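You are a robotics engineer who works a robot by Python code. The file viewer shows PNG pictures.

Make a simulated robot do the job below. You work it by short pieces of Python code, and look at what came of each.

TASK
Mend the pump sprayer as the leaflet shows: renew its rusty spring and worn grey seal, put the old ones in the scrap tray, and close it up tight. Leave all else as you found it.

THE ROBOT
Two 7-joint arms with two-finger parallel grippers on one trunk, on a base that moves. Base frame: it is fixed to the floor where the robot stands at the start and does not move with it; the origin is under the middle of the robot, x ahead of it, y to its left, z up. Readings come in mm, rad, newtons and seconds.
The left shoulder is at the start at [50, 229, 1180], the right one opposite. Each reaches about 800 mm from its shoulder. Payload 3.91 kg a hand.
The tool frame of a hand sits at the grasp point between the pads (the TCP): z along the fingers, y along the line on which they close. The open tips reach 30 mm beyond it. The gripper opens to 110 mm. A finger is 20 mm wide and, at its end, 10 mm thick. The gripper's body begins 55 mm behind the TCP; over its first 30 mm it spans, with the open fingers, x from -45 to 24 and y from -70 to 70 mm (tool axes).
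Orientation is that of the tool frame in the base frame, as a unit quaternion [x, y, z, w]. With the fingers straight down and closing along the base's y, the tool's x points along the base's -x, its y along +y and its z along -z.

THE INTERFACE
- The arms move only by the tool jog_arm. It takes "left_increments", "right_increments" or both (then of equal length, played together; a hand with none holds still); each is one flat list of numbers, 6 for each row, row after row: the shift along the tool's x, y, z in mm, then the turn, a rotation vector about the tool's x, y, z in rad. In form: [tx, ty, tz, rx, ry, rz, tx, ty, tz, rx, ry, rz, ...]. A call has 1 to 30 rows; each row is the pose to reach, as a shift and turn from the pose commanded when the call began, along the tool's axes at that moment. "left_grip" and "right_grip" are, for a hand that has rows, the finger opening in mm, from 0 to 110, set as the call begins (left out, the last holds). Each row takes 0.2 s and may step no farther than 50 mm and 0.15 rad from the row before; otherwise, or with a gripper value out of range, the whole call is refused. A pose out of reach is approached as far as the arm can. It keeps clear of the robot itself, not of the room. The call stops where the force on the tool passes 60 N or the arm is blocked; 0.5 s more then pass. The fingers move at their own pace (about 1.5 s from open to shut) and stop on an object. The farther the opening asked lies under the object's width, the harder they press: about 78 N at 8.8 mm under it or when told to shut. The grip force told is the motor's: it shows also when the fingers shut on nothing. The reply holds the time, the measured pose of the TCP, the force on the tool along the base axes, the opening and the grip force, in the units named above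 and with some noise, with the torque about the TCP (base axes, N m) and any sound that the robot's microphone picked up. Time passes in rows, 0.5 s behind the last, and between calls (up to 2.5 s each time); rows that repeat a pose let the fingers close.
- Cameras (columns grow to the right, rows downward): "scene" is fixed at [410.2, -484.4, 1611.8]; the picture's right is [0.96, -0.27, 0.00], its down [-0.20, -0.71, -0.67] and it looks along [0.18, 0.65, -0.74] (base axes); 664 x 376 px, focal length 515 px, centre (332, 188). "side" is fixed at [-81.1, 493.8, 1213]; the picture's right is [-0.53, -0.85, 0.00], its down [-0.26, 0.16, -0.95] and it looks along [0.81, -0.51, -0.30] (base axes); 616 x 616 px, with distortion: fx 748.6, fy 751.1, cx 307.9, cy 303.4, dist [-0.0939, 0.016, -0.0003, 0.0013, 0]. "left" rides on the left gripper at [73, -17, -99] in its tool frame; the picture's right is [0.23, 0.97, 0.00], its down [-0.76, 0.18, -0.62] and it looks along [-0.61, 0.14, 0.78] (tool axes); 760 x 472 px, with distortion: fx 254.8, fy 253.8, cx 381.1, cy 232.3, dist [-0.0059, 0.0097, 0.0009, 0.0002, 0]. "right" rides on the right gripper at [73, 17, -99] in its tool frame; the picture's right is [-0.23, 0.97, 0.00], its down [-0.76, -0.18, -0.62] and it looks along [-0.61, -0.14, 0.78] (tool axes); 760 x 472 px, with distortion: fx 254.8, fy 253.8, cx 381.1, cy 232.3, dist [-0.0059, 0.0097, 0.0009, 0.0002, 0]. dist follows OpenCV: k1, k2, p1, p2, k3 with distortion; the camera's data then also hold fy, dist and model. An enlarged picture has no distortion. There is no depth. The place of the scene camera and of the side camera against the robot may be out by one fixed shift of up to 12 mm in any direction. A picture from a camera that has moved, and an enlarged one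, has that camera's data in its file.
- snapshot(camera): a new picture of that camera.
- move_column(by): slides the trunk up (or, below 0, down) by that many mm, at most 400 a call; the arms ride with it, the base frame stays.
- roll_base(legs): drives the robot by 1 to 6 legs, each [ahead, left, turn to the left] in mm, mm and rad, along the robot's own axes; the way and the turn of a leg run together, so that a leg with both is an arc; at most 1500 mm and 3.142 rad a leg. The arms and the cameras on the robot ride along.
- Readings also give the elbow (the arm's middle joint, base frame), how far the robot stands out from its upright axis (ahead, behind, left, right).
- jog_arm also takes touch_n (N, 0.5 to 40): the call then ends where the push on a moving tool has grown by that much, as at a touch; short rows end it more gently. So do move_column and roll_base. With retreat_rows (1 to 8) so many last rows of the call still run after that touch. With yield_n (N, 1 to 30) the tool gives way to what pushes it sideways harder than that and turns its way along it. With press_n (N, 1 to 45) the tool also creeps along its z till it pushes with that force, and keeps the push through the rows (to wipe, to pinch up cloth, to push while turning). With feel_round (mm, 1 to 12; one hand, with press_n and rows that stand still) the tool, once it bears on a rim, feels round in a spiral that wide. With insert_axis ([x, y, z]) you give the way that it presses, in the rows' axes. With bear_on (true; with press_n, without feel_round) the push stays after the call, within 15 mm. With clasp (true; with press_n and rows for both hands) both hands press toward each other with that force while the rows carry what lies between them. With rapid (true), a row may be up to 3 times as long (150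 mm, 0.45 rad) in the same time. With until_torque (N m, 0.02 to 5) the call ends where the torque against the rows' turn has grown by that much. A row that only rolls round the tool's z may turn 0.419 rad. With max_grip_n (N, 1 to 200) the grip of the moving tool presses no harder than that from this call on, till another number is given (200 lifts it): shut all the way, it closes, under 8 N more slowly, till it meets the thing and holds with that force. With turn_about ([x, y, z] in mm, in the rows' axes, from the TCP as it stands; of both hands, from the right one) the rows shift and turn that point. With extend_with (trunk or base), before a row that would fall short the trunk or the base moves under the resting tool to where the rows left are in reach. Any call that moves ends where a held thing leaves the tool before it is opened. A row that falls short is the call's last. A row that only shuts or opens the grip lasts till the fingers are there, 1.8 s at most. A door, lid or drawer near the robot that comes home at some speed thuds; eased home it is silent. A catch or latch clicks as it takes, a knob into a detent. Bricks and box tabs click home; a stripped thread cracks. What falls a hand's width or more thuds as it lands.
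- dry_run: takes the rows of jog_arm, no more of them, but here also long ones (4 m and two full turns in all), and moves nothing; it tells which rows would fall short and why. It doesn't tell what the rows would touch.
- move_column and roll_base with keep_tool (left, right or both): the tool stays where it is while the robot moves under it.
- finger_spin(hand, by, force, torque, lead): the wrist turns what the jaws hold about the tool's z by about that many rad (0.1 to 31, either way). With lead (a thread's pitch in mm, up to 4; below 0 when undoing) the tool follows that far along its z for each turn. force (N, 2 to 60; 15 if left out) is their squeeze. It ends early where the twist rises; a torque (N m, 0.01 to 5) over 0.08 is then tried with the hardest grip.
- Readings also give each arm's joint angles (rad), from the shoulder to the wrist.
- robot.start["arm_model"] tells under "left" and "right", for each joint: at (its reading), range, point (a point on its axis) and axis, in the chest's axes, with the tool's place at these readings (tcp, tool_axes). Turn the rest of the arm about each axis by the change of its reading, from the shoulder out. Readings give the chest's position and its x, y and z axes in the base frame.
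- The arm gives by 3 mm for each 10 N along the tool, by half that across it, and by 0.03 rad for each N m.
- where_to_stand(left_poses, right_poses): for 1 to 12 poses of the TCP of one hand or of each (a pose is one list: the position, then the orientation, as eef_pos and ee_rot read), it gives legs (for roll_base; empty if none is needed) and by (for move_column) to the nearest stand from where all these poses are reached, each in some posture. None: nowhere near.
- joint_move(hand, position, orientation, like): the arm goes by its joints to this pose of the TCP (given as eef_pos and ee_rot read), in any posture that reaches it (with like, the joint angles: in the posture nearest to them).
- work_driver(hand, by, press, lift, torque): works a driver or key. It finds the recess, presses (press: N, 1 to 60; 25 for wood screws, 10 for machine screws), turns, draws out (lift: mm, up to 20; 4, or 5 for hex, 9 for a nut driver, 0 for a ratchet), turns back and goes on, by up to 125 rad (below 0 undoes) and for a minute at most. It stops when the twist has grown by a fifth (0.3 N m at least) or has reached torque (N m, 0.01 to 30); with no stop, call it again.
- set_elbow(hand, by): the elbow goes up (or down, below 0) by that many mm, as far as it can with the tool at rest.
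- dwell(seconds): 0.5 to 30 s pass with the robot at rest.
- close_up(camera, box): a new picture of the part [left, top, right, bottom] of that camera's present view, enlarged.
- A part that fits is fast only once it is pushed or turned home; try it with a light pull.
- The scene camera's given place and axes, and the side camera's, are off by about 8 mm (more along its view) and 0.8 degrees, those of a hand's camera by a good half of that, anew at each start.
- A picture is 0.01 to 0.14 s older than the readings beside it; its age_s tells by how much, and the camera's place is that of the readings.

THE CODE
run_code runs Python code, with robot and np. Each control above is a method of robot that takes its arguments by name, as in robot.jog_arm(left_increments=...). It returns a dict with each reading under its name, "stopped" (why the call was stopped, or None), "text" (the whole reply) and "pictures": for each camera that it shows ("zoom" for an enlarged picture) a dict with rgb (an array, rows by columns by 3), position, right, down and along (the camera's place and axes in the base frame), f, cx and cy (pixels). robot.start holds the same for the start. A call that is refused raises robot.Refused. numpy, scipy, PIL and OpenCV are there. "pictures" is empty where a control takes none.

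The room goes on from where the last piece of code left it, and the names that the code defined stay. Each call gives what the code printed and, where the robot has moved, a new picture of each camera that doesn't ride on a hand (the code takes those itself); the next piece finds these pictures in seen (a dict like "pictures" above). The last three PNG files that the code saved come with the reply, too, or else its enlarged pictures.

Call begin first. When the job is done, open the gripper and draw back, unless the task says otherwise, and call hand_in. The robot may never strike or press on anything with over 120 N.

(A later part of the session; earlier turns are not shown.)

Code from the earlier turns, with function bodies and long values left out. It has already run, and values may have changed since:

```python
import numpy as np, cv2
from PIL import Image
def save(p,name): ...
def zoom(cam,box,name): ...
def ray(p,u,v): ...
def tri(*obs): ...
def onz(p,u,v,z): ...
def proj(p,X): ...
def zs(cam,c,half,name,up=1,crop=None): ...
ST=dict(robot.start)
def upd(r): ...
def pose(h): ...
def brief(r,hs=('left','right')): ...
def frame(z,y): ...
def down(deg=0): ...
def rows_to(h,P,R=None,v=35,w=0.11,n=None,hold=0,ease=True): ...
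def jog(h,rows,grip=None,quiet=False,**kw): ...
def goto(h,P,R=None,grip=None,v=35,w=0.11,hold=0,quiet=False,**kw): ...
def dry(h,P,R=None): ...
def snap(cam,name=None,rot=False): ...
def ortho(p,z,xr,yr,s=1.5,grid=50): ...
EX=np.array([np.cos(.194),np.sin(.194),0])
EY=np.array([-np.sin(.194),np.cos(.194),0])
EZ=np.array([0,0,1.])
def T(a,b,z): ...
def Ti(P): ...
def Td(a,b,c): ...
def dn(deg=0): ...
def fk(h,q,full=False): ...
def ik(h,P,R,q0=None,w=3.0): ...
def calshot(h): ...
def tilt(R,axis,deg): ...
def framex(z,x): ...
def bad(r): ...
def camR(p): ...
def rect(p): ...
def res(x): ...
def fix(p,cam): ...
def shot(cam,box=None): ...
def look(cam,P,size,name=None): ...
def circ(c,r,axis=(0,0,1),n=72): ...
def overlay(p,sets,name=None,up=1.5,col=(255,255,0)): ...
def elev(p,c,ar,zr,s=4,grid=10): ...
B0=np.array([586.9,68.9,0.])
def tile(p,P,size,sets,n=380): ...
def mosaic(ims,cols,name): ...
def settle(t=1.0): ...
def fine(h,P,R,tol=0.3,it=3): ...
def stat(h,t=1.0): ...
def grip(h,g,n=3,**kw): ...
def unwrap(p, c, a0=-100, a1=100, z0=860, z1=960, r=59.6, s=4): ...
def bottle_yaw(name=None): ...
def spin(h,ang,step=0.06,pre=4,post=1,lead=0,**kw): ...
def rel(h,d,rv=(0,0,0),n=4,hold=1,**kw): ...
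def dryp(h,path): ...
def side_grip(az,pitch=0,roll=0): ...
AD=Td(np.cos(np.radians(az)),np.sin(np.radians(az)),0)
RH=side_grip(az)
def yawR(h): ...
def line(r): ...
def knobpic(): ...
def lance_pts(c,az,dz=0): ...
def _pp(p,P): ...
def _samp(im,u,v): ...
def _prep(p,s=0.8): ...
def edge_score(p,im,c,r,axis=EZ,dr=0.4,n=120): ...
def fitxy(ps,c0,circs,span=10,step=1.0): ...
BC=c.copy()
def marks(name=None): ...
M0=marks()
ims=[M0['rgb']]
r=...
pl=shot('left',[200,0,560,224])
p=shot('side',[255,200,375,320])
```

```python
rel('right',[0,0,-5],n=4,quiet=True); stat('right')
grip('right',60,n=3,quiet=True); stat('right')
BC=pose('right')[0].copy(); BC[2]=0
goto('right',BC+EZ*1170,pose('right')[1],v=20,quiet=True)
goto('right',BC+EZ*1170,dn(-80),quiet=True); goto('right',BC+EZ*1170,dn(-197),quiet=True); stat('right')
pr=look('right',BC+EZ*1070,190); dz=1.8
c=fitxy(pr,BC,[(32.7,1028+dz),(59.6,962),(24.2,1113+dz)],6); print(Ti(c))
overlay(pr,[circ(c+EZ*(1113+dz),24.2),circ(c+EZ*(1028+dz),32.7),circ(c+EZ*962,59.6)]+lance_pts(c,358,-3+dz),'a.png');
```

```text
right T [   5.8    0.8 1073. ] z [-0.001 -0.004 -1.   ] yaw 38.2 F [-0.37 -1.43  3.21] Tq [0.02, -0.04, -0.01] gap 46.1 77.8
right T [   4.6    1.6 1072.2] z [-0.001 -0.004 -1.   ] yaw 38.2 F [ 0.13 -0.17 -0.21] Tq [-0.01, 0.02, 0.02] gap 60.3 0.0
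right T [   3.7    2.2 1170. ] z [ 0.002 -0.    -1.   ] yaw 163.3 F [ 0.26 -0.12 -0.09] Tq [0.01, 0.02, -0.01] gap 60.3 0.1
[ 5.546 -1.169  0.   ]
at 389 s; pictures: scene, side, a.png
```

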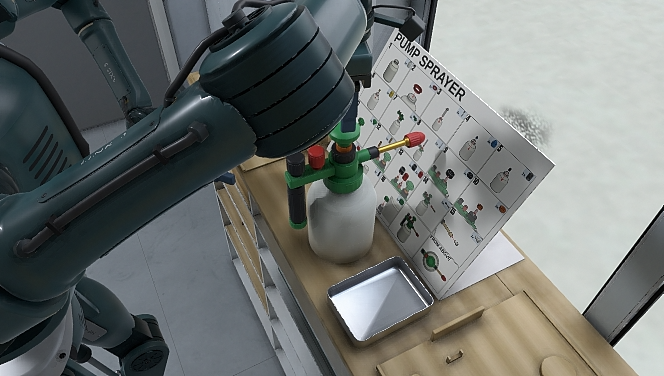

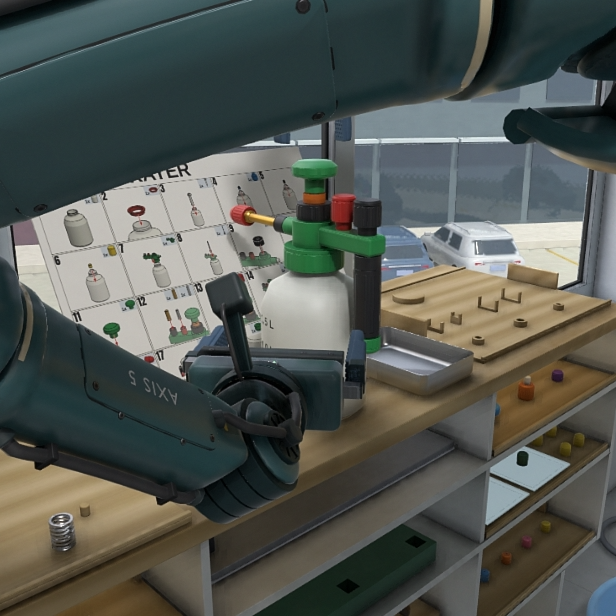

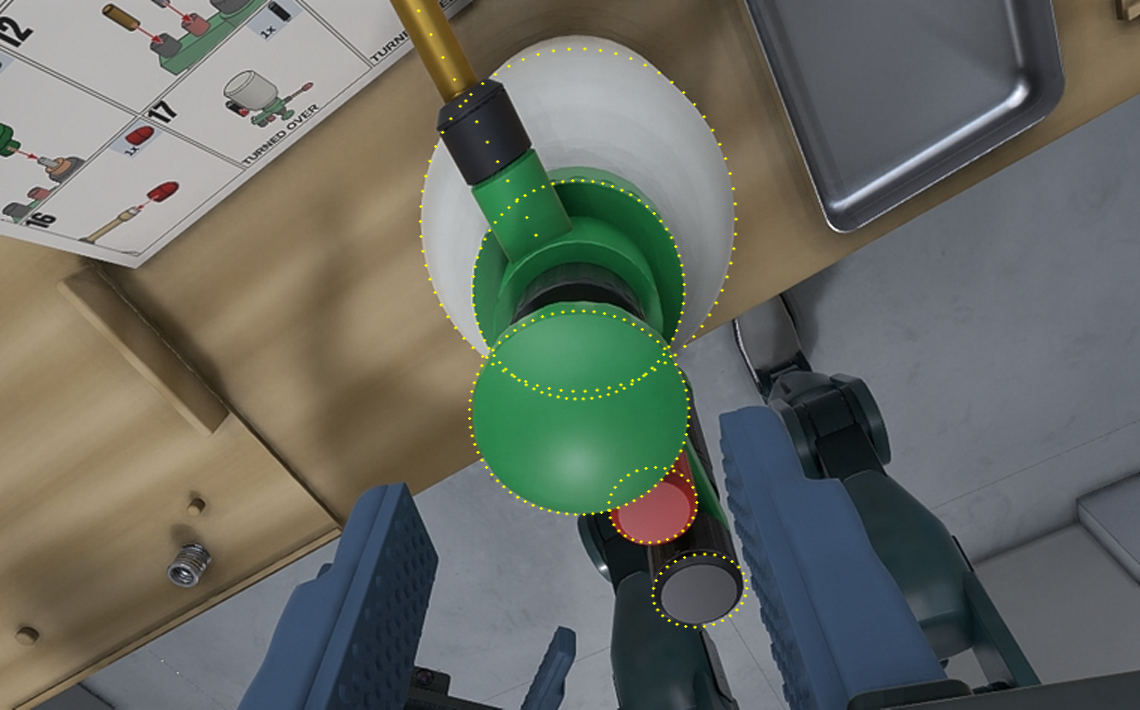

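```python
BC=c.copy()
goto('right',BC+EZ*1140,dn(-197),v=12,quiet=True,grip=58); settle()
r=goto('right',BC+EZ*1072,dn(-197),v=7,touch_n=4,quiet=True); print(r['stopped']); fine('right',BC+EZ*1072,dn(-197),tol=0.7,it=2)
grip('right',20,n=5,quiet=True); stat('right')
def lifttest(h='right'):
    z0=pose(h)[0][2]; F=ST[h+'_force'][2]; up=max(F+5,0)/2.0+2.0
    rel(h,[0,0,up],n=4,quiet=True); r=settle(); Fz=r[h+'_mean force'][2]; print('   lift: dz %.1f Fz %.2f'%(pose(h)[0][2]-z0,Fz)); return Fz
for i in range(5):
    r=spin('right',-0.78,step=0.06,pre=7,post=1,quiet=True,press_n=16); line(r); print('   ',Ti(pose('right')[0]))
    if r['stopped']: break
    if lifttest()>-4.5: break
stat('right'); marks('a.png'); p=shot('side',[255,200,375,320]); save(p,'b.png')
```

```text
None
fine right err [ 1.8  -0.53  1.5 ] ang 0.0034 its 2
right T [   3.6   -1.2 1070.6] z [-0.    -0.002 -1.   ] yaw 162.7 F [-0.76 -1.07 -0.05] Tq [0.02, 0.02, 0.02] gap 46.0 77.7
yawR -152.8 yawL 129.9 zR 1070.9 zL 985.2 TzR -0.11 TzL 0.02 FzR 16.7 FL [0.1, -0.5, 0.4] gaps 109.8 46.0 None []
    [   5.849   -1.353 1070.9  ]
   lift: dz 2.2 Fz -5.13
yawR -108.2 yawL 130.0 zR 1070.0 zL 985.3 TzR -0.02 TzL -0.03 FzR 16.2 FL [-0.3, -0.5, -0.1] gaps 109.8 46.0 None []
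    [   4.782    0.997 1070.   ]
   lift: dz 3.2 Fz -4.78
yawR -63.3 yawL 130.0 zR 1071.1 zL 985.0 TzR -0.07 TzL 0.01 FzR 16.0 FL [0.2, -0.4, 0.3] gaps 109.8 46.0 None []
    [   4.724    0.702 1071.1  ]
   lift: dz 0.9 Fz -5.24
yawR -18.8 yawL 130.1 zR 1072.3 zL 984.9 TzR -0.1 TzL 0.0 FzR 15.6 FL [-0.5, 0.0, -0.4] gaps 109.8 46.0 None []
    [   6.194    0.923 1072.3  ]
   lift: dz 0.1 Fz -4.96
yawR 25.7 yawL 130.1 zR 1072.2 zL 986.1 TzR -0.14 TzL 0.03 FzR 16.6 FL [0.1, 0.7, -0.2] gaps 109.8 46.0 None []
    [   5.055    1.351 1072.2  ]
   lift: dz 2.3 Fz -5.21
right T [   5.4    0.1 1074.3] z [-0.003 -0.008 -1.   ] yaw 26.2 F [-0.27 -0.22 -5.3 ] Tq [-0.03, 0.04, 0.01] gap 46.0 78.3
at 437 s; pictures: scene, side, a.png, b.png
```

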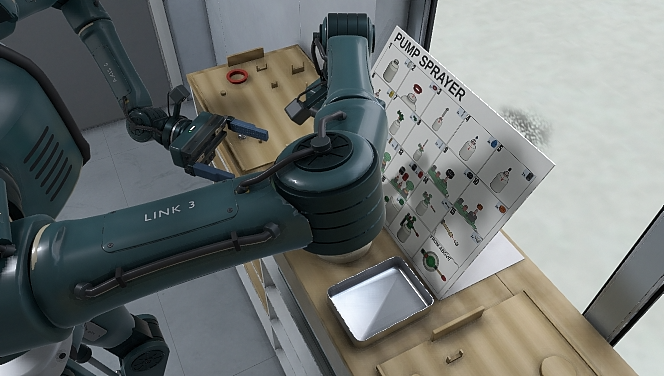

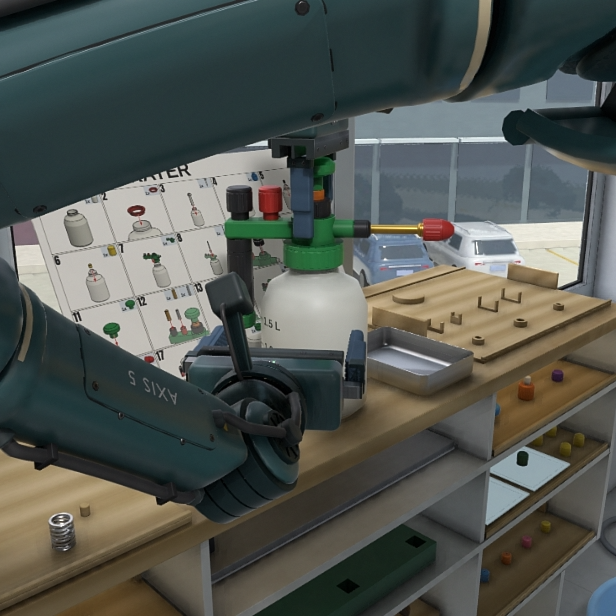

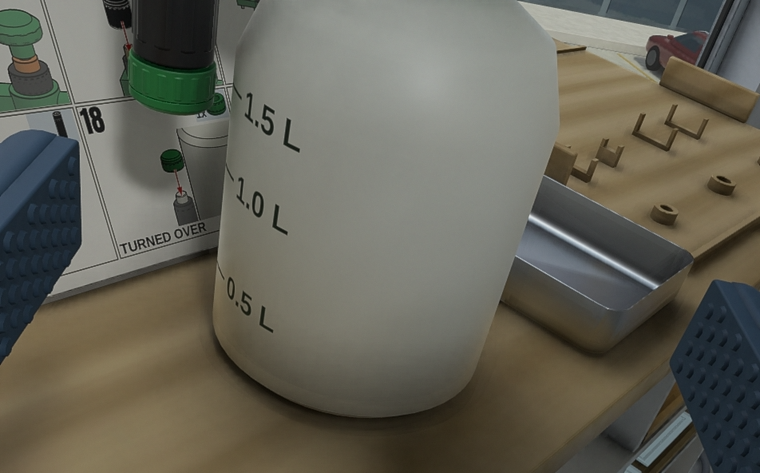

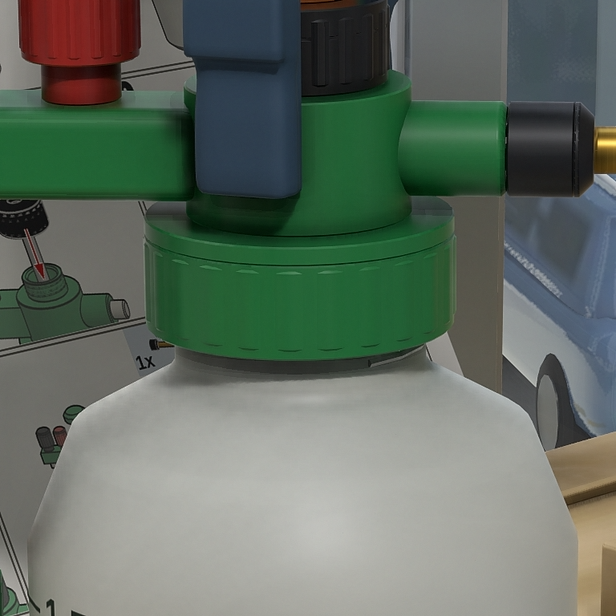

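```python
def regrip(yaw_from,yaw_to,dz,lance=None):
    global BC
    grip('right',60,n=3,quiet=True); settle()
    BC=pose('right')[0].copy(); BC[2]=0
    goto('right',BC+EZ*1172,pose('right')[1],v=20,quiet=True)
    n=int(np.ceil(abs(yaw_to-yaw_from)/120))
    for k in range(1,n+1):
        r=goto('right',BC+EZ*1172,dn(yaw_from+(yaw_to-yaw_from)*k/n),quiet=True); assert not bad(r), r['text']
    settle(); pr=look('right',BC+EZ*1070,190)
    BC=fitxy(pr,BC,[(32.7,1028+dz),(59.6,962),(24.2,1113+dz)],6); print('axis',Ti(BC))
    overlay(pr,[circ(BC+EZ*(1113+dz),24.2),circ(BC+EZ*(1028+dz),32.7),circ(BC+EZ*962,59.6)]+(lance_pts(BC,lance,-3+dz) if lance is not None else []),'c.png')
    goto('right',BC+EZ*(1140+dz),dn(yaw_to),v=12,quiet=True,grip=58); settle()
    r=goto('right',BC+EZ*(1070.5+dz),dn(yaw_to),v=7,touch_n=4,quiet=True); assert not r['stopped'], r['text']
    fine('right',BC+EZ*(1070.5+dz),dn(yaw_to),tol=0.8,it=2)
    grip('right',20,n=5,quiet=True); stat('right')
rel('right',[0,0,-5],n=4,quiet=True); stat('right')
regrip(26,-284,3.6,221)
for i in range(7):
    r=spin('right',-0.78,step=0.06,pre=7,post=1,quiet=True,press_n=20); line(r); print('   ',Ti(pose('right')[0]))
    if bad(r): break
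    if lifttest()>-4.4: break
stat('right'); marks('a.png'); p=shot('side',[255,200,375,320]); save(p,'b.png')
```

```text
right T [   4.9    0.1 1072. ] z [-0.001 -0.008 -1.   ] yaw 26.2 F [-0.59 -1.74  2.99] Tq [0.0, 0.0, -0.01] gap 46.0 78.1
axis [2.65  0.078 0.   ]
fine right err [ 0.22  0.15 -0.5 ] ang 0.0066 its 2
right T [   2.6   -0.1 1074.7] z [-0.005  0.004 -1.   ] yaw 75.9 F [ 0.67 -0.36  0.16] Tq [0.01, -0.01, -0.01] gap 46.8 77.8
yawR 120.5 yawL 130.1 zR 1074.0 zL 985.7 TzR -0.11 TzL 0.03 FzR 21.8 FL [-0.4, 0.5, -0.3] gaps 109.8 46.8 None []
    [   2.861    0.559 1074.   ]
   lift: dz 3.5 Fz -5.01
yawR 165.1 yawL 130.0 zR 1074.8 zL 986.0 TzR -0.14 TzL 0.0 FzR 21.5 FL [0.0, -0.5, 0.0] gaps 109.8 46.8 None []
    [   3.352    0.462 1074.8  ]
   lift: dz 1.7 Fz -5.05
yawR -150.0 yawL 130.0 zR 1075.7 zL 984.0 TzR -0.14 TzL -0.01 FzR 20.3 FL [-1.5, -1.2, 0.3] gaps 109.8 46.8 None []
    [   2.131    2.027 1075.7  ]
   lift: dz 1.4 Fz -5.08
yawR -105.6 yawL 130.1 zR 1076.7 zL 985.1 TzR -0.13 TzL -0.02 FzR 20.5 FL [-0.1, 0.2, -0.1] gaps 109.8 46.8 None []
    [   2.921    0.343 1076.7  ]
   lift: dz 2.0 Fz -5.11
yawR -60.9 yawL 130.1 zR 1076.7 zL 986.4 TzR -0.15 TzL 0.0 FzR 20.0 FL [-0.5, -0.1, -0.4] gaps 109.8 46.8 None []
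    [   3.816    2.308 1076.7  ]
   lift: dz 0.6 Fz -2.81
right T [   4.8    0.5 1077.3] z [-0.     0.003 -1.   ] yaw -60.6 F [ 0.05  0.32 -2.08] Tq [0.14, -0.17, 0.0] gap 46.8 78.1
at 504 s; pictures: scene, side, c.png, a.png, b.png
```

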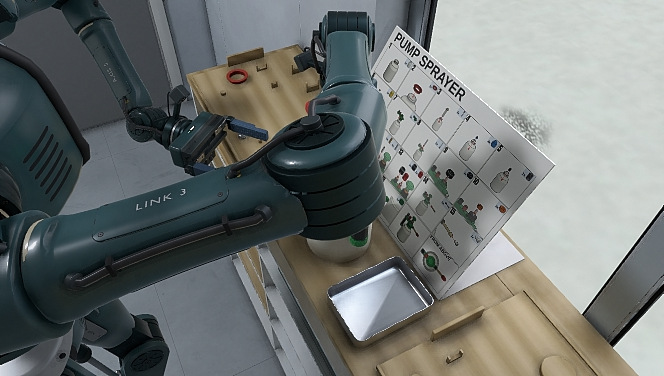

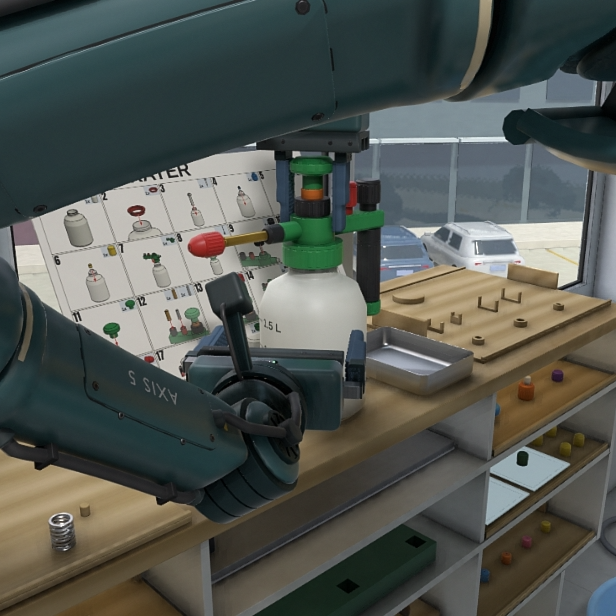

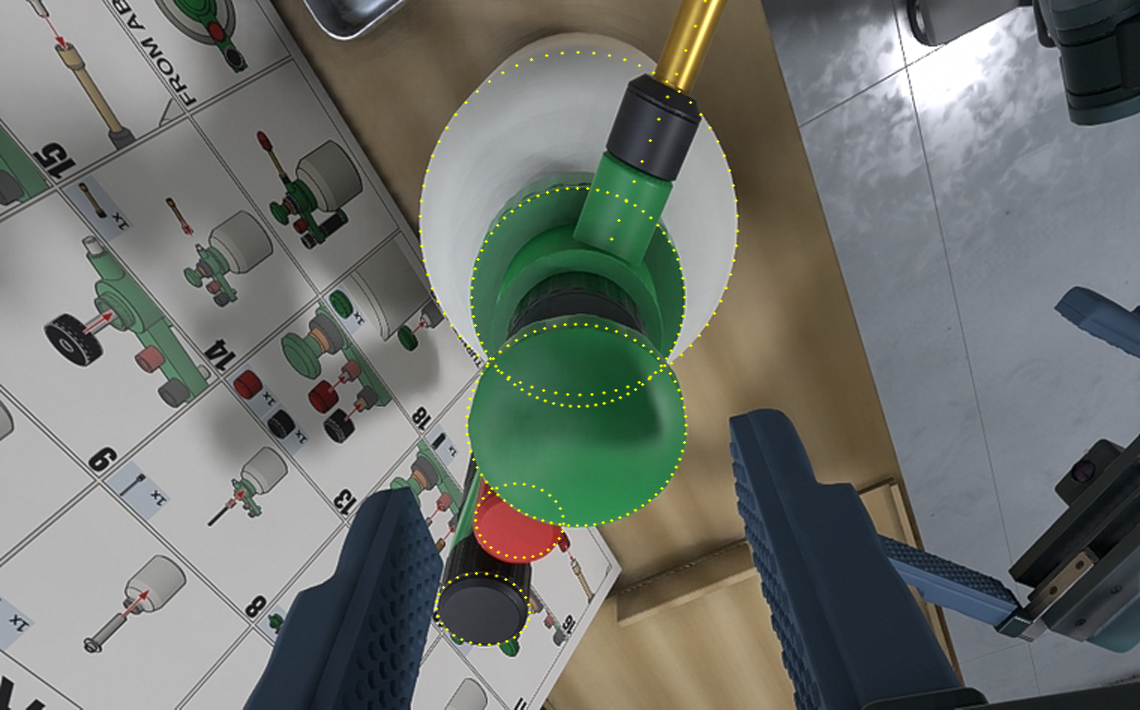

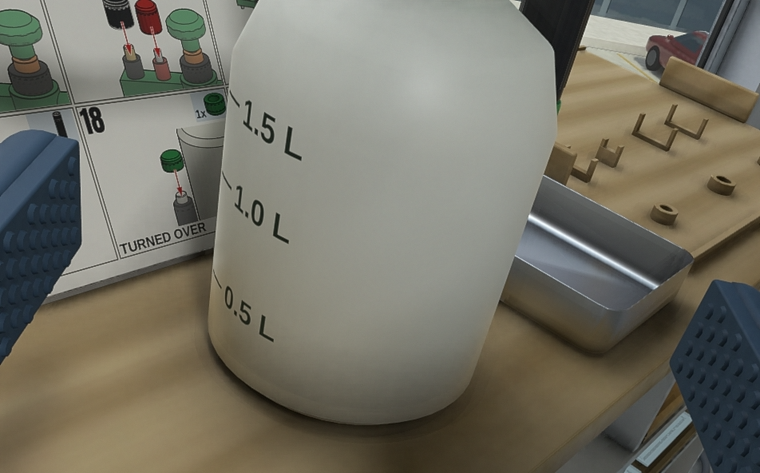

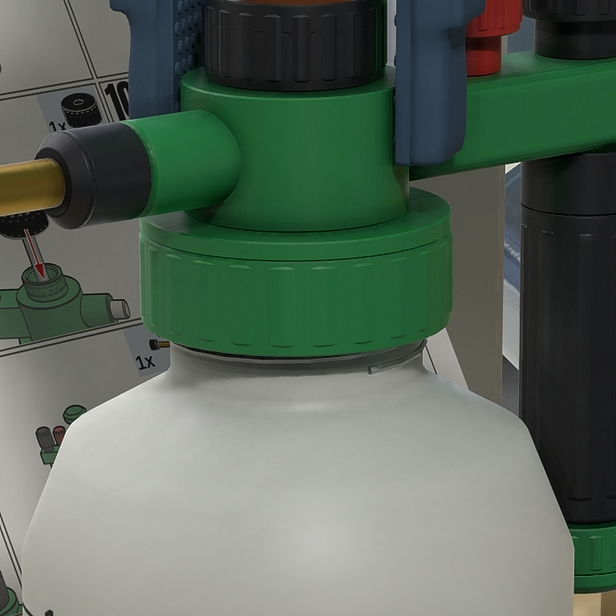

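```python
PR_g=shot('right')
for i in range(2):
    rel('right',[0,0,4],n=4,quiet=True); stat('right')
marks('a.png'); p=shot('side',[255,200,375,320]); save(p,'b.png')
```

```text
right T [   3.2    1.9 1081.3] z [-0.006 -0.001 -1.   ] yaw -60.6 F [ 0.17  0.12 -5.17] Tq [0.04, -0.02, -0.01] gap 46.8 77.7
right T [   3.1    1.5 1086.8] z [-0.006 -0.001 -1.   ] yaw -60.6 F [-0.38 -0.01 -5.15] Tq [0.04, -0.04, -0.01] gap 46.8 77.7
at 508 s; pictures: scene, side, a.png, b.png
```

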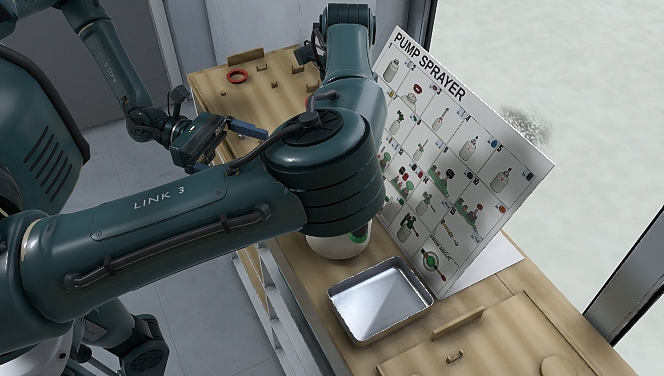

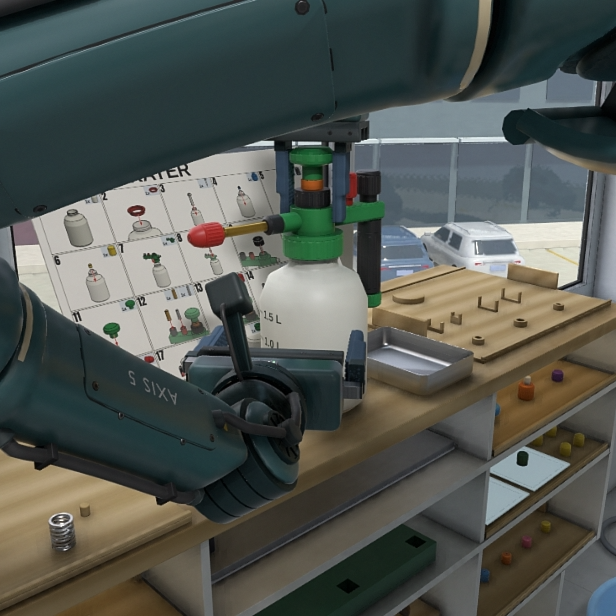

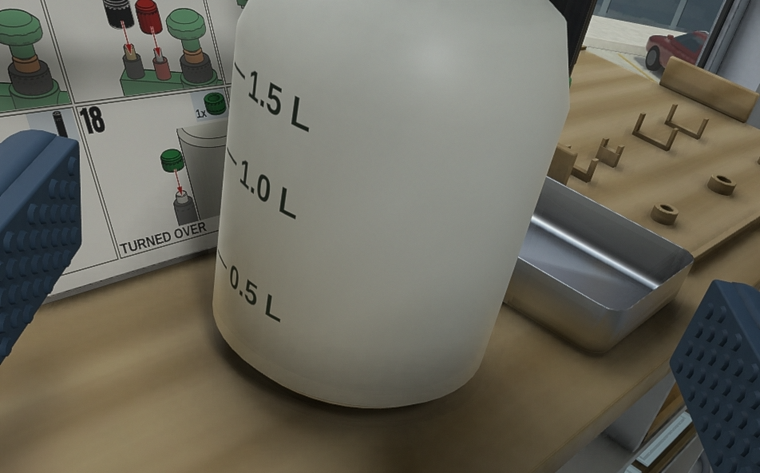

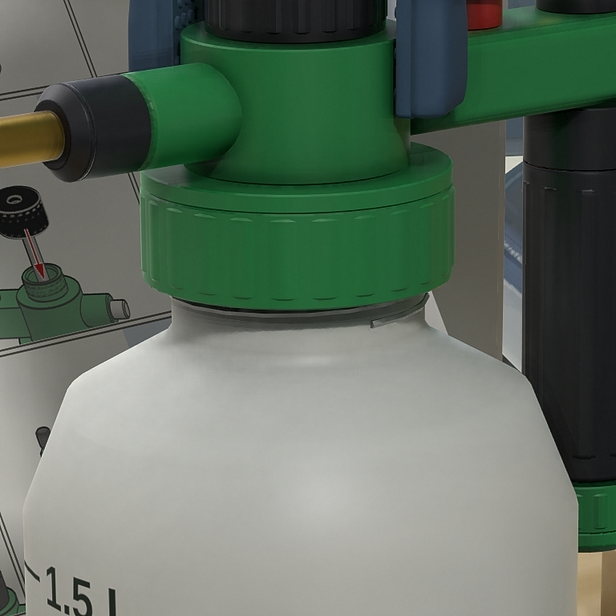

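```python
r=rel('right',[0,0,-12],n=8,hold=0,touch_n=5,quiet=True); stat('right')
def lifttest(h='right'):
    z0=pose(h)[0][2]; F=ST[h+'_force'][2]; up=max(F+5,0)/2.0+4.0
    rel(h,[0,0,up],n=4,quiet=True); r=settle(); Fz=r[h+'_mean force'][2]; print('   lift: dz %.1f Fz %.2f'%(pose(h)[0][2]-z0,Fz)); return Fz
for i in range(2):
    r=spin('right',-0.87,step=0.06,pre=8,post=1,quiet=True,press_n=20); line(r); print('   ',Ti(pose('right')[0]))
    if bad(r): break
    if lifttest()>-4.4: break
stat('right'); marks('a.png'); p=shot('side',[255,200,375,320]); save(p,'b.png')
```

```text
right T [   4.2    0.2 1077.6] z [-0.006 -0.001 -1.   ] yaw -60.6 F [-0.51 -0.31 -2.53] Tq [0.05, -0.04, 0.03] gap 46.8 78.1
yawR -10.8 yawL 130.0 zR 1077.5 zL 984.7 TzR -0.07 TzL -0.02 FzR 15.2 FL [-0.2, -0.3, -0.1] gaps 109.8 46.8 None []
    [   4.587    0.525 1077.5  ]
   lift: dz 4.3 Fz -5.19
yawR 38.7 yawL 130.2 zR 1077.7 zL 986.7 TzR -0.09 TzL -0.01 FzR 14.3 FL [-0.1, -0.4, 1.7] gaps 109.8 46.8 None []
    [   3.701    1.719 1077.7  ]
   lift: dz 3.0 Fz -5.04
right T [   4.1   -0.3 1080.6] z [-0.008 -0.002 -1.   ] yaw 39.2 F [-0.02  0.43 -5.02] Tq [-0.01, 0.04, -0.03] gap 46.8 77.6
at 528 s; pictures: scene, side, a.png, b.png
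```

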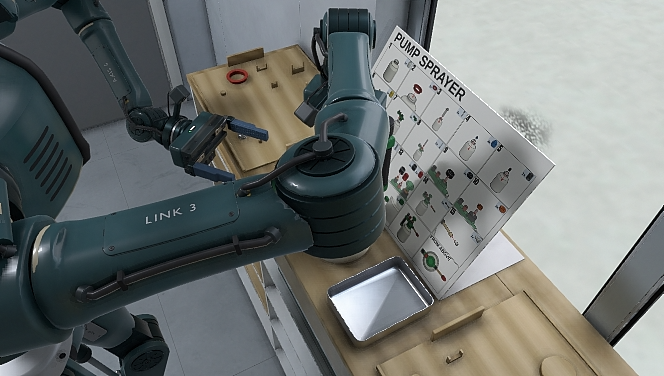

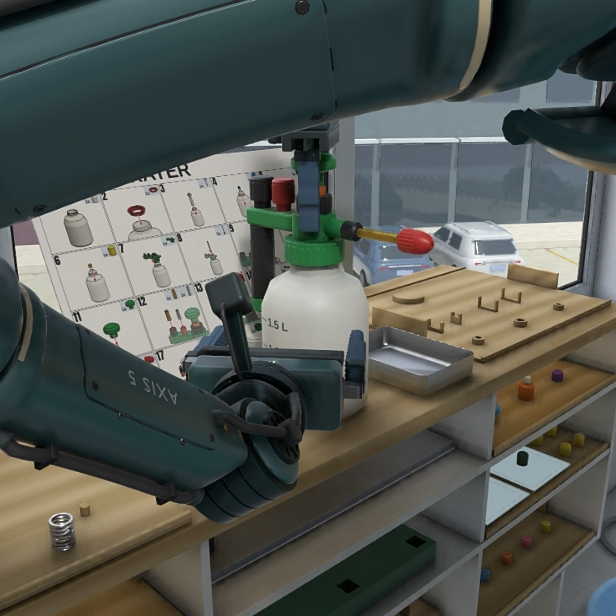

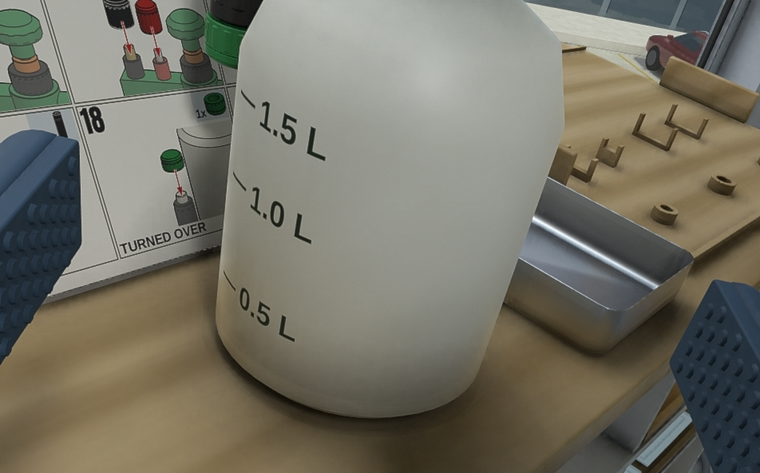

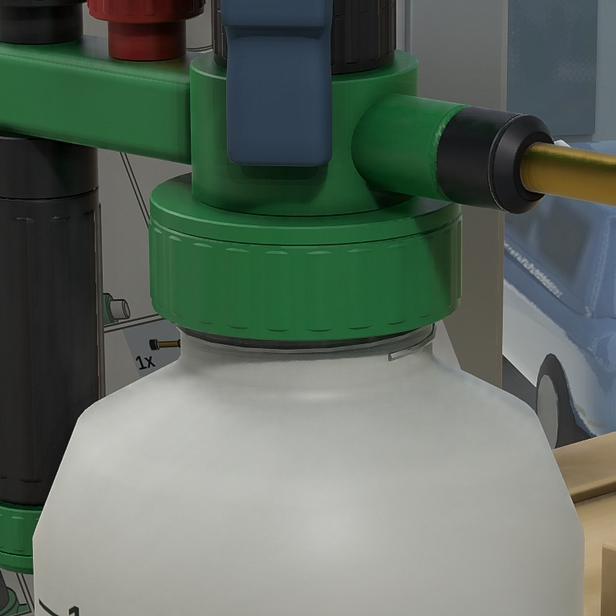

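```python
r=rel('right',[0,0,-7],n=5,quiet=True); stat('right')
regrip(39,-191,6.2,184)
for i in range(5):
    r=spin('right',-0.8,step=0.06,pre=9,post=1,quiet=True,press_n=20); line(r); print('   ',Ti(pose('right')[0]))
    if bad(r): break
    if lifttest()>-4.4: break
stat('right'); marks('a.png'); p=shot('side',[255,200,375,320]); save(p,'b.png')
```

```text
right T [   4.1    0.1 1078.2] z [-0.007 -0.004 -1.   ] yaw 39.2 F [-0.6  -1.72  5.03] Tq [0.01, 0.07, 0.02] gap 46.8 77.9
axis [ 3.993 -2.844  0.   ]
fine right err [-0.27 -0.17  0.1 ] ang 0.0072 its 2
right T [   4.2   -2.9 1076.6] z [ 0.001  0.004 -1.   ] yaw 169.2 F [-0.24 -0.84  0.22] Tq [-0.06, -0.02, -0.04] gap 46.2 77.5
yawR -145.3 yawL 130.0 zR 1076.2 zL 985.6 TzR -0.15 TzL -0.01 FzR 21.8 FL [0.4, -0.3, -0.1] gaps 109.8 46.2 None []
    [   3.436   -1.185 1076.2  ]
   lift: dz 3.8 Fz -5.18
yawR -99.7 yawL 130.2 zR 1077.1 zL 986.3 TzR -0.18 TzL 0.02 FzR 20.5 FL [-0.1, 0.0, 0.2] gaps 109.8 46.2 None []
    [   4.401   -2.495 1077.1  ]
   lift: dz 3.7 Fz -5.17
yawR -53.7 yawL 130.0 zR 1078.6 zL 985.9 TzR -0.16 TzL -0.01 FzR 19.9 FL [0.4, -0.1, 0.6] gaps 109.8 46.2 None []
    [   2.346   -3.62  1078.6  ]
   lift: dz 2.8 Fz -5.33
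yawR -8.0 yawL 130.0 zR 1077.8 zL 985.6 TzR -0.16 TzL 0.01 FzR 19.3 FL [0.3, -0.2, 0.2] gaps 109.8 46.2 None []
    [   4.934   -3.415 1077.8  ]
   lift: dz 4.1 Fz -3.09
right T [   3.4   -1.9 1081.9] z [ 0.009  0.003 -1.   ] yaw -7.4 F [-0.06  0.   -2.73] Tq [0.02, -0.03, -0.02] gap 46.2 78.1
at 587 s; pictures: scene, side, c.png, a.png, b.png
```

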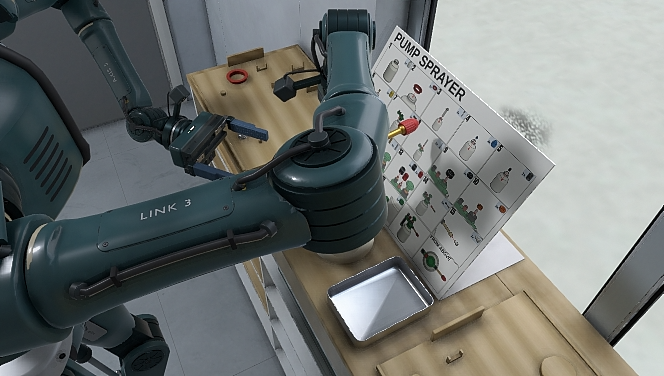

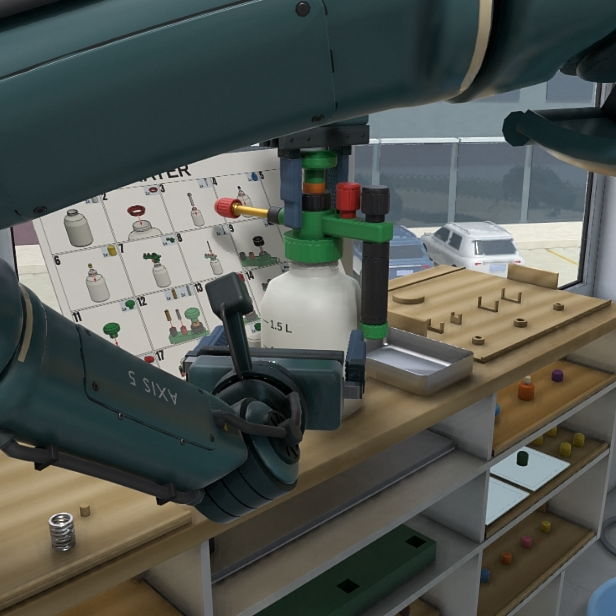

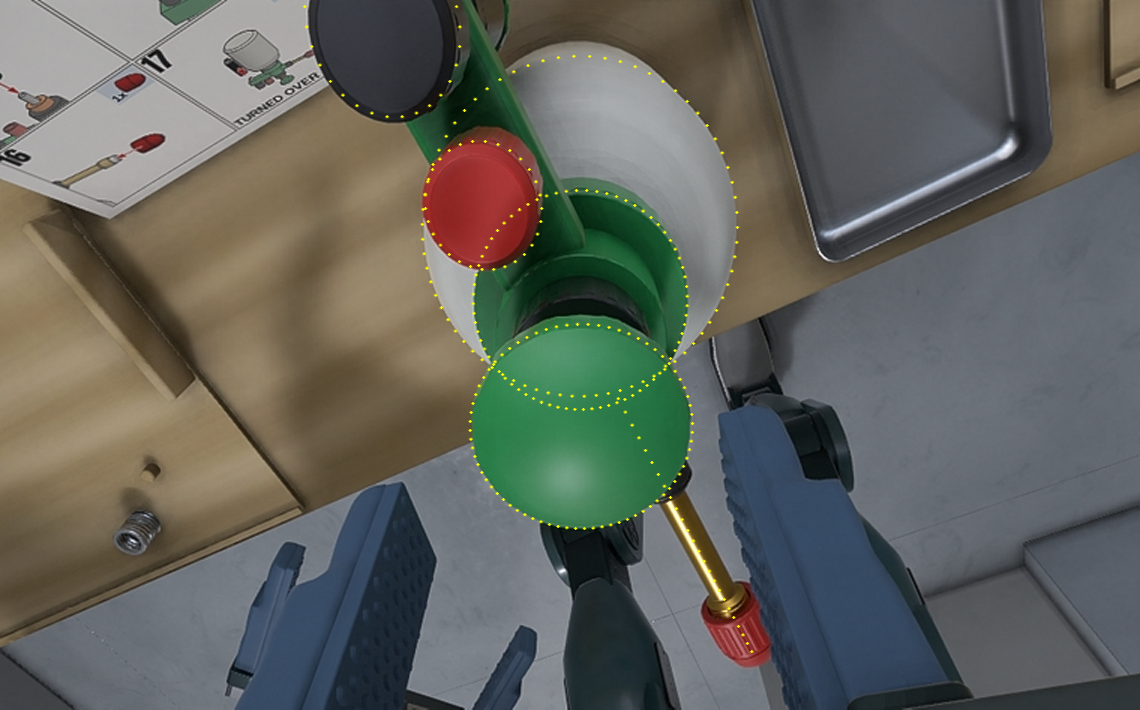

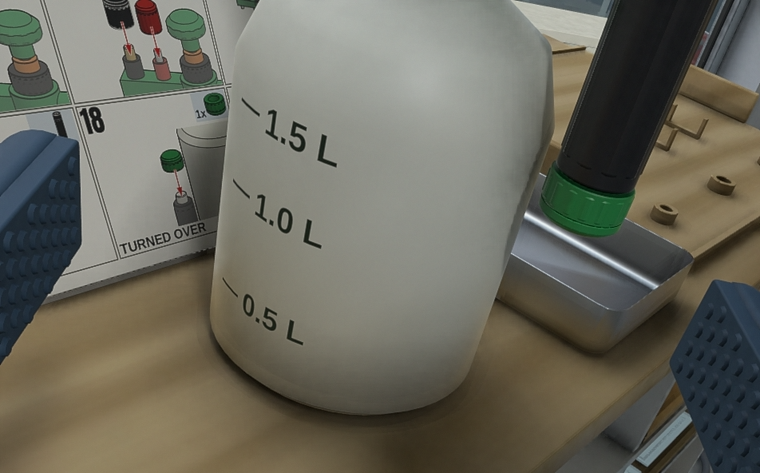

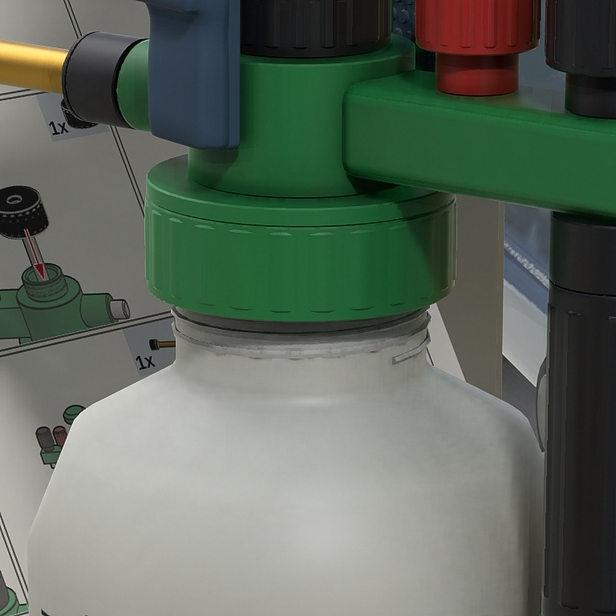

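```python
HEAD_REL=pose('right'); print(Ti(HEAD_REL[0]))
BC=T(4.2,-2.6,0)
r=goto('right',BC+EZ*1105,dn(-7.4),v=3,quiet=True); stat('right')
p=shot('side',[255,170,375,290]); save(p,'a.png')
if ST['right_mean force'][2]>-4:
    r=goto('right',BC+EZ*1150,dn(-7.4),v=4,quiet=True); stat('right')
p=shot('side',[245,150,385,290]); save(p,'b.png')
pl=shot('left',[200,0,560,224]); save(pl,'c.png')
```

```text
[   3.399   -1.891 1081.9  ]
right T [   5.7   -1.8 1104.6] z [-0.006 -0.001 -1.   ] yaw -7.4 F [ 0.04 -0.26 -2.85] Tq [0.01, -0.03, -0.04] gap 46.2 78.1
right T [   3.8   -3.5 1150.4] z [-0.006 -0.001 -1.   ] yaw -7.4 F [ 0.32 -0.2  -2.83] Tq [0.05, -0.04, -0.01] gap 46.2 77.7
at 594 s; pictures: scene, side, a.png, b.png, c.png
```

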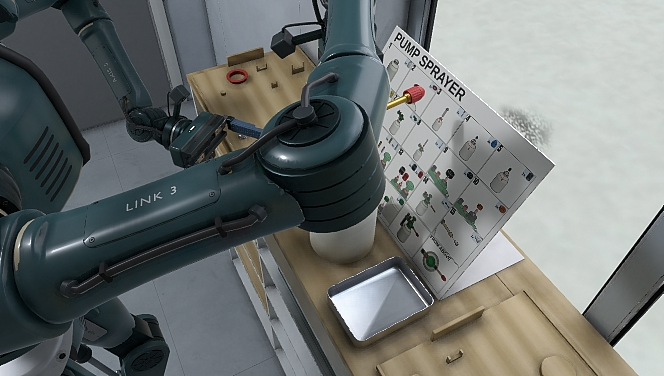

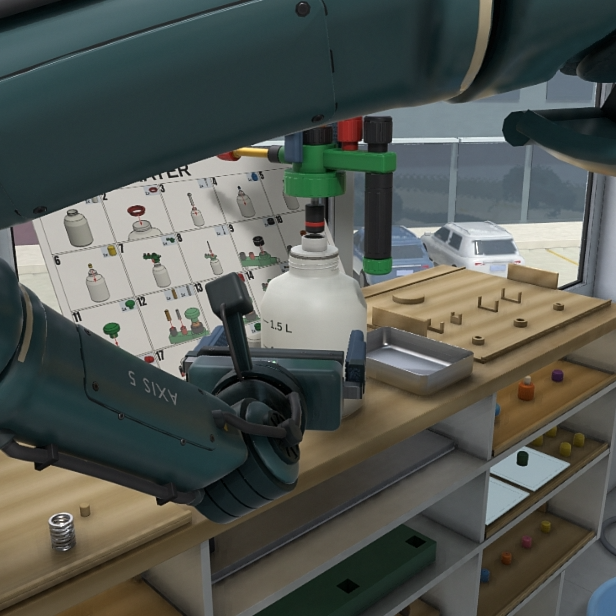

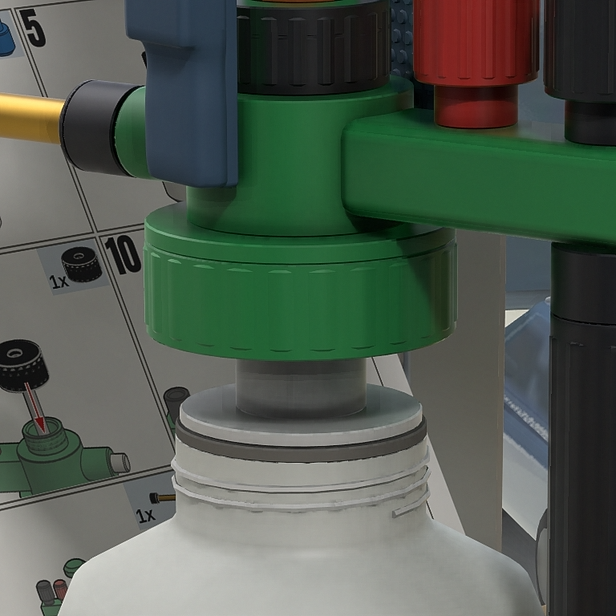

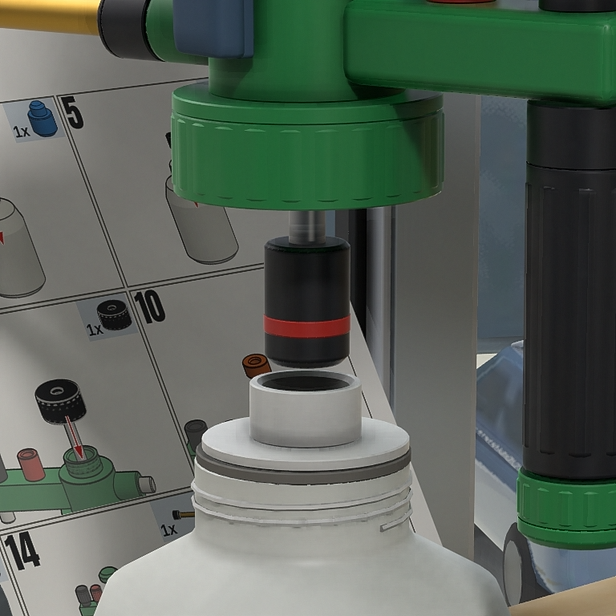

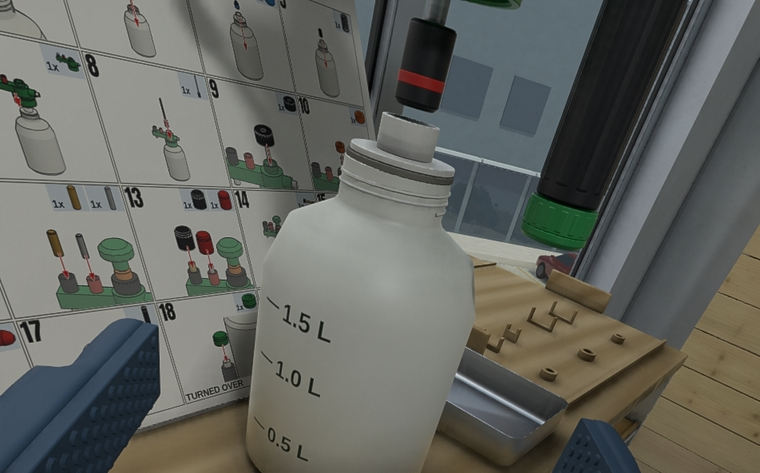

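```python
HEAD_UP=pose('right')
pD=shot('side',[260,170,370,280]); pL=look('left',BC+EZ*1040,110)
Image.fromarray(elev(pD,BC,(-45,45),(995,1100),9,5)).save('a.png')
Image.fromarray(elev(pL,BC,(-45,45),(995,1100),9,5)).save('b.png')
pD_up,pL_up=pD,pL
rel('right',[0,0,25],quiet=True)
r=goto('right',T(-20,-260,1170),dn(-7.4),v=20,quiet=True); stat('right')
look('scene',BC+EZ*1020,90,'c.png');
```

```text
right T [ -17.5 -261.2 1169.8] z [ 0.006 -0.001 -1.   ] yaw -7.3 F [ 0.2   0.36 -2.65] Tq [0.01, -0.02, 0.03] gap 46.2 78.6
at 600 s; pictures: scene, side, a.png, b.png, c.png
```

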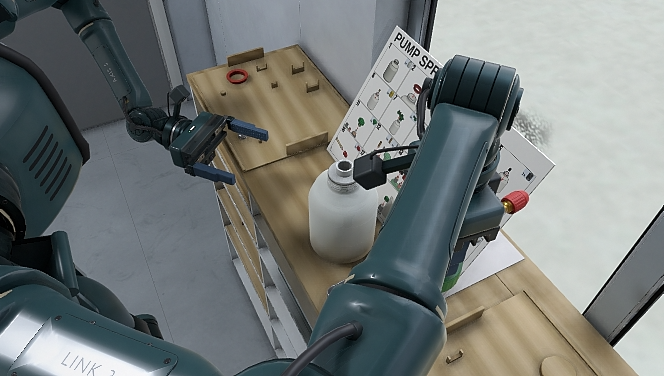

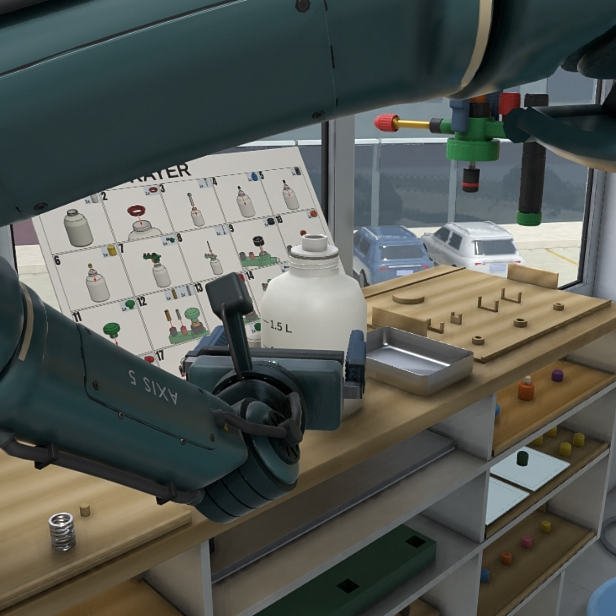

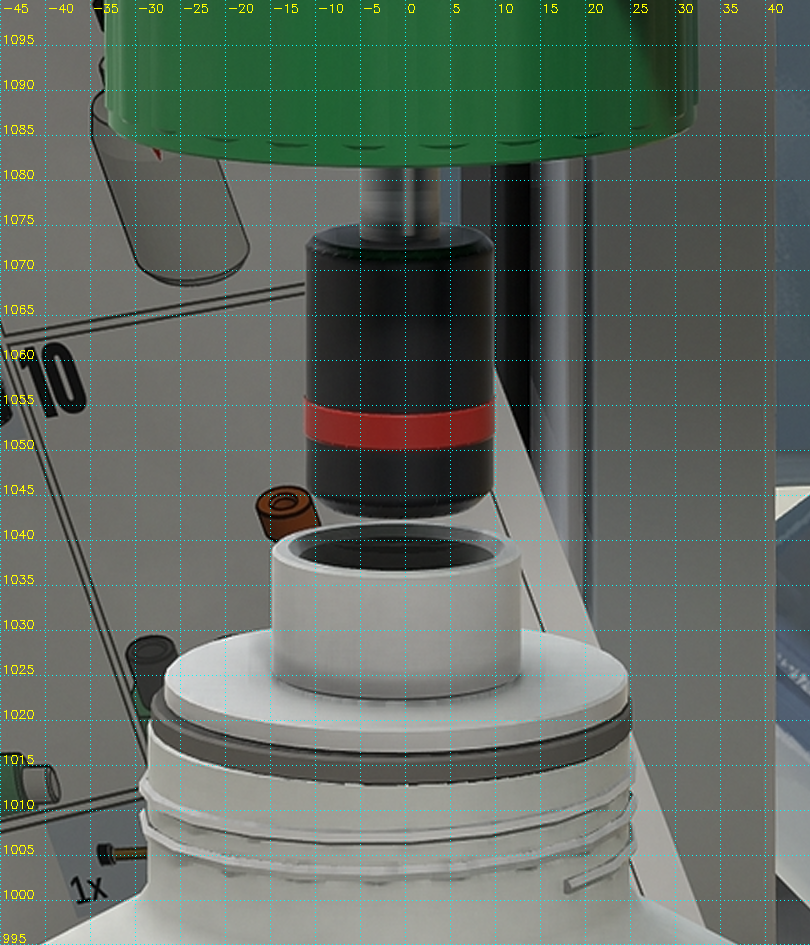

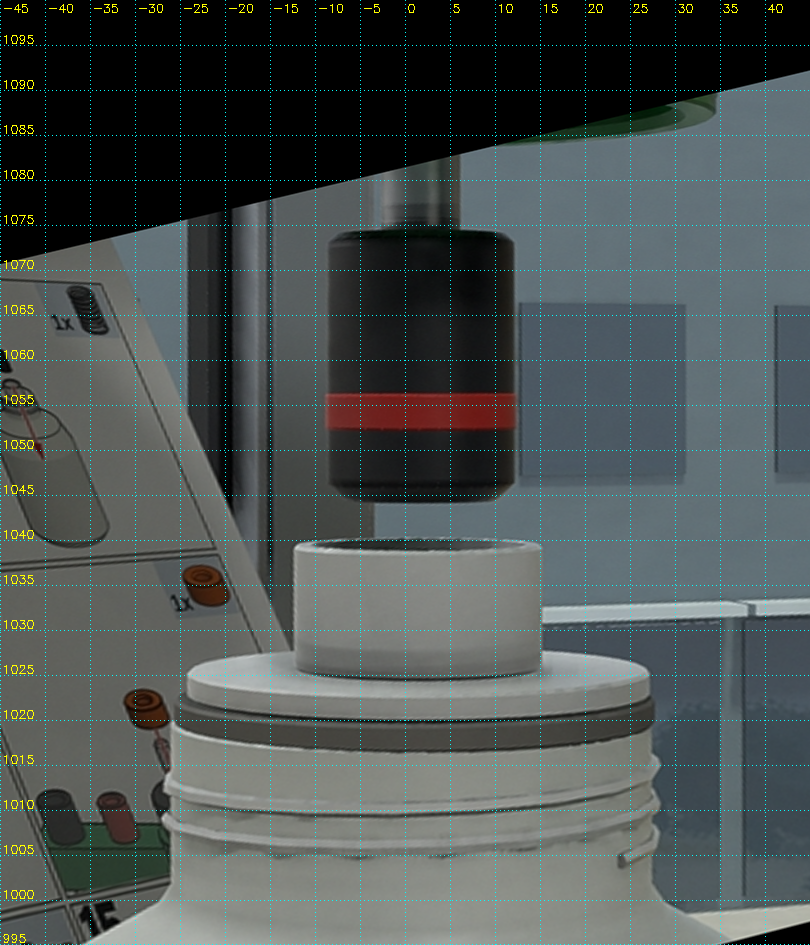

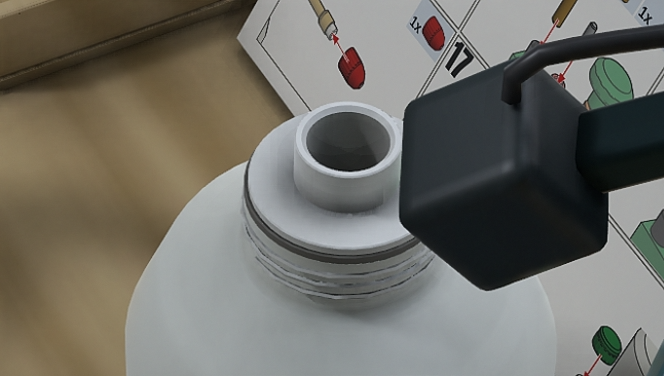

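```python
def go(h,path,**kw):
    for P,R in path:
        r=goto(h,P,R,quiet=True,**kw)
        if bad(r) or 'leant' in r['text']: brief(r,(h,)); raise RuntimeError('stopped')
    return r
go('left',[(T(-80,240,1020),side_grip(-60,45)),(T(10,380,1020),dn(90))],v=25,w=0.09); stat('left'); print(ST['left_joint angles'])
def orthoT(p,z,ar,br,s=3,grid=20):
    A,Bb=np.meshgrid(np.arange(ar[1],ar[0],-1/s),np.arange(br[1],br[0],-1/s),indexing='ij')
    P=B0+A[...,None]*EX+Bb[...,None]*EY+z*EZ; u,v=_pp(p,P); u[((P-p['position'])@p['along'])<1]=-9
    im=cv2.remap(np.ascontiguousarray(p['rgb']),u.astype('f4'),v.astype('f4'),cv2.INTER_CUBIC)
    for g in range(int(np.ceil(ar[0]/grid))*grid,int(ar[1]),grid):
        r=min(int(round((ar[1]-g)*s)),im.shape[0]-1); im[r,::4]=(0,255,255); cv2.putText(im,str(g),(2,r-2),0,0.4,(255,255,0),1)
    for g in range(int(np.ceil(br[0]/grid))*grid,int(br[1]),grid):
        k=min(int(round((br[1]-g)*s)),im.shape[1]-1); im[::4,k]=(0,255,255); cv2.putText(im,str(g),(k+2,12),0,0.4,(255,255,0),1)
    return im
V1=shot('left'); save(V1,'a.png')
V1c=look('left',T(165,500,860),110,'b.png'); V1p=look('left',T(45,245,865),110,'c.png')
```

```text
left T [  10.   381.4 1017.4] z [ 0.  0. -1.] yaw 89.9 F [ 0.14  0.01 -0.14] Tq [0.02, 0.01, 0.0] gap 109.8 0.1
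[1.848, 0.897, -2.171, 1.473, -1.349, 1.216, -1.087]
at 606 s; pictures: scene, side, a.png, b.png, c.png
```

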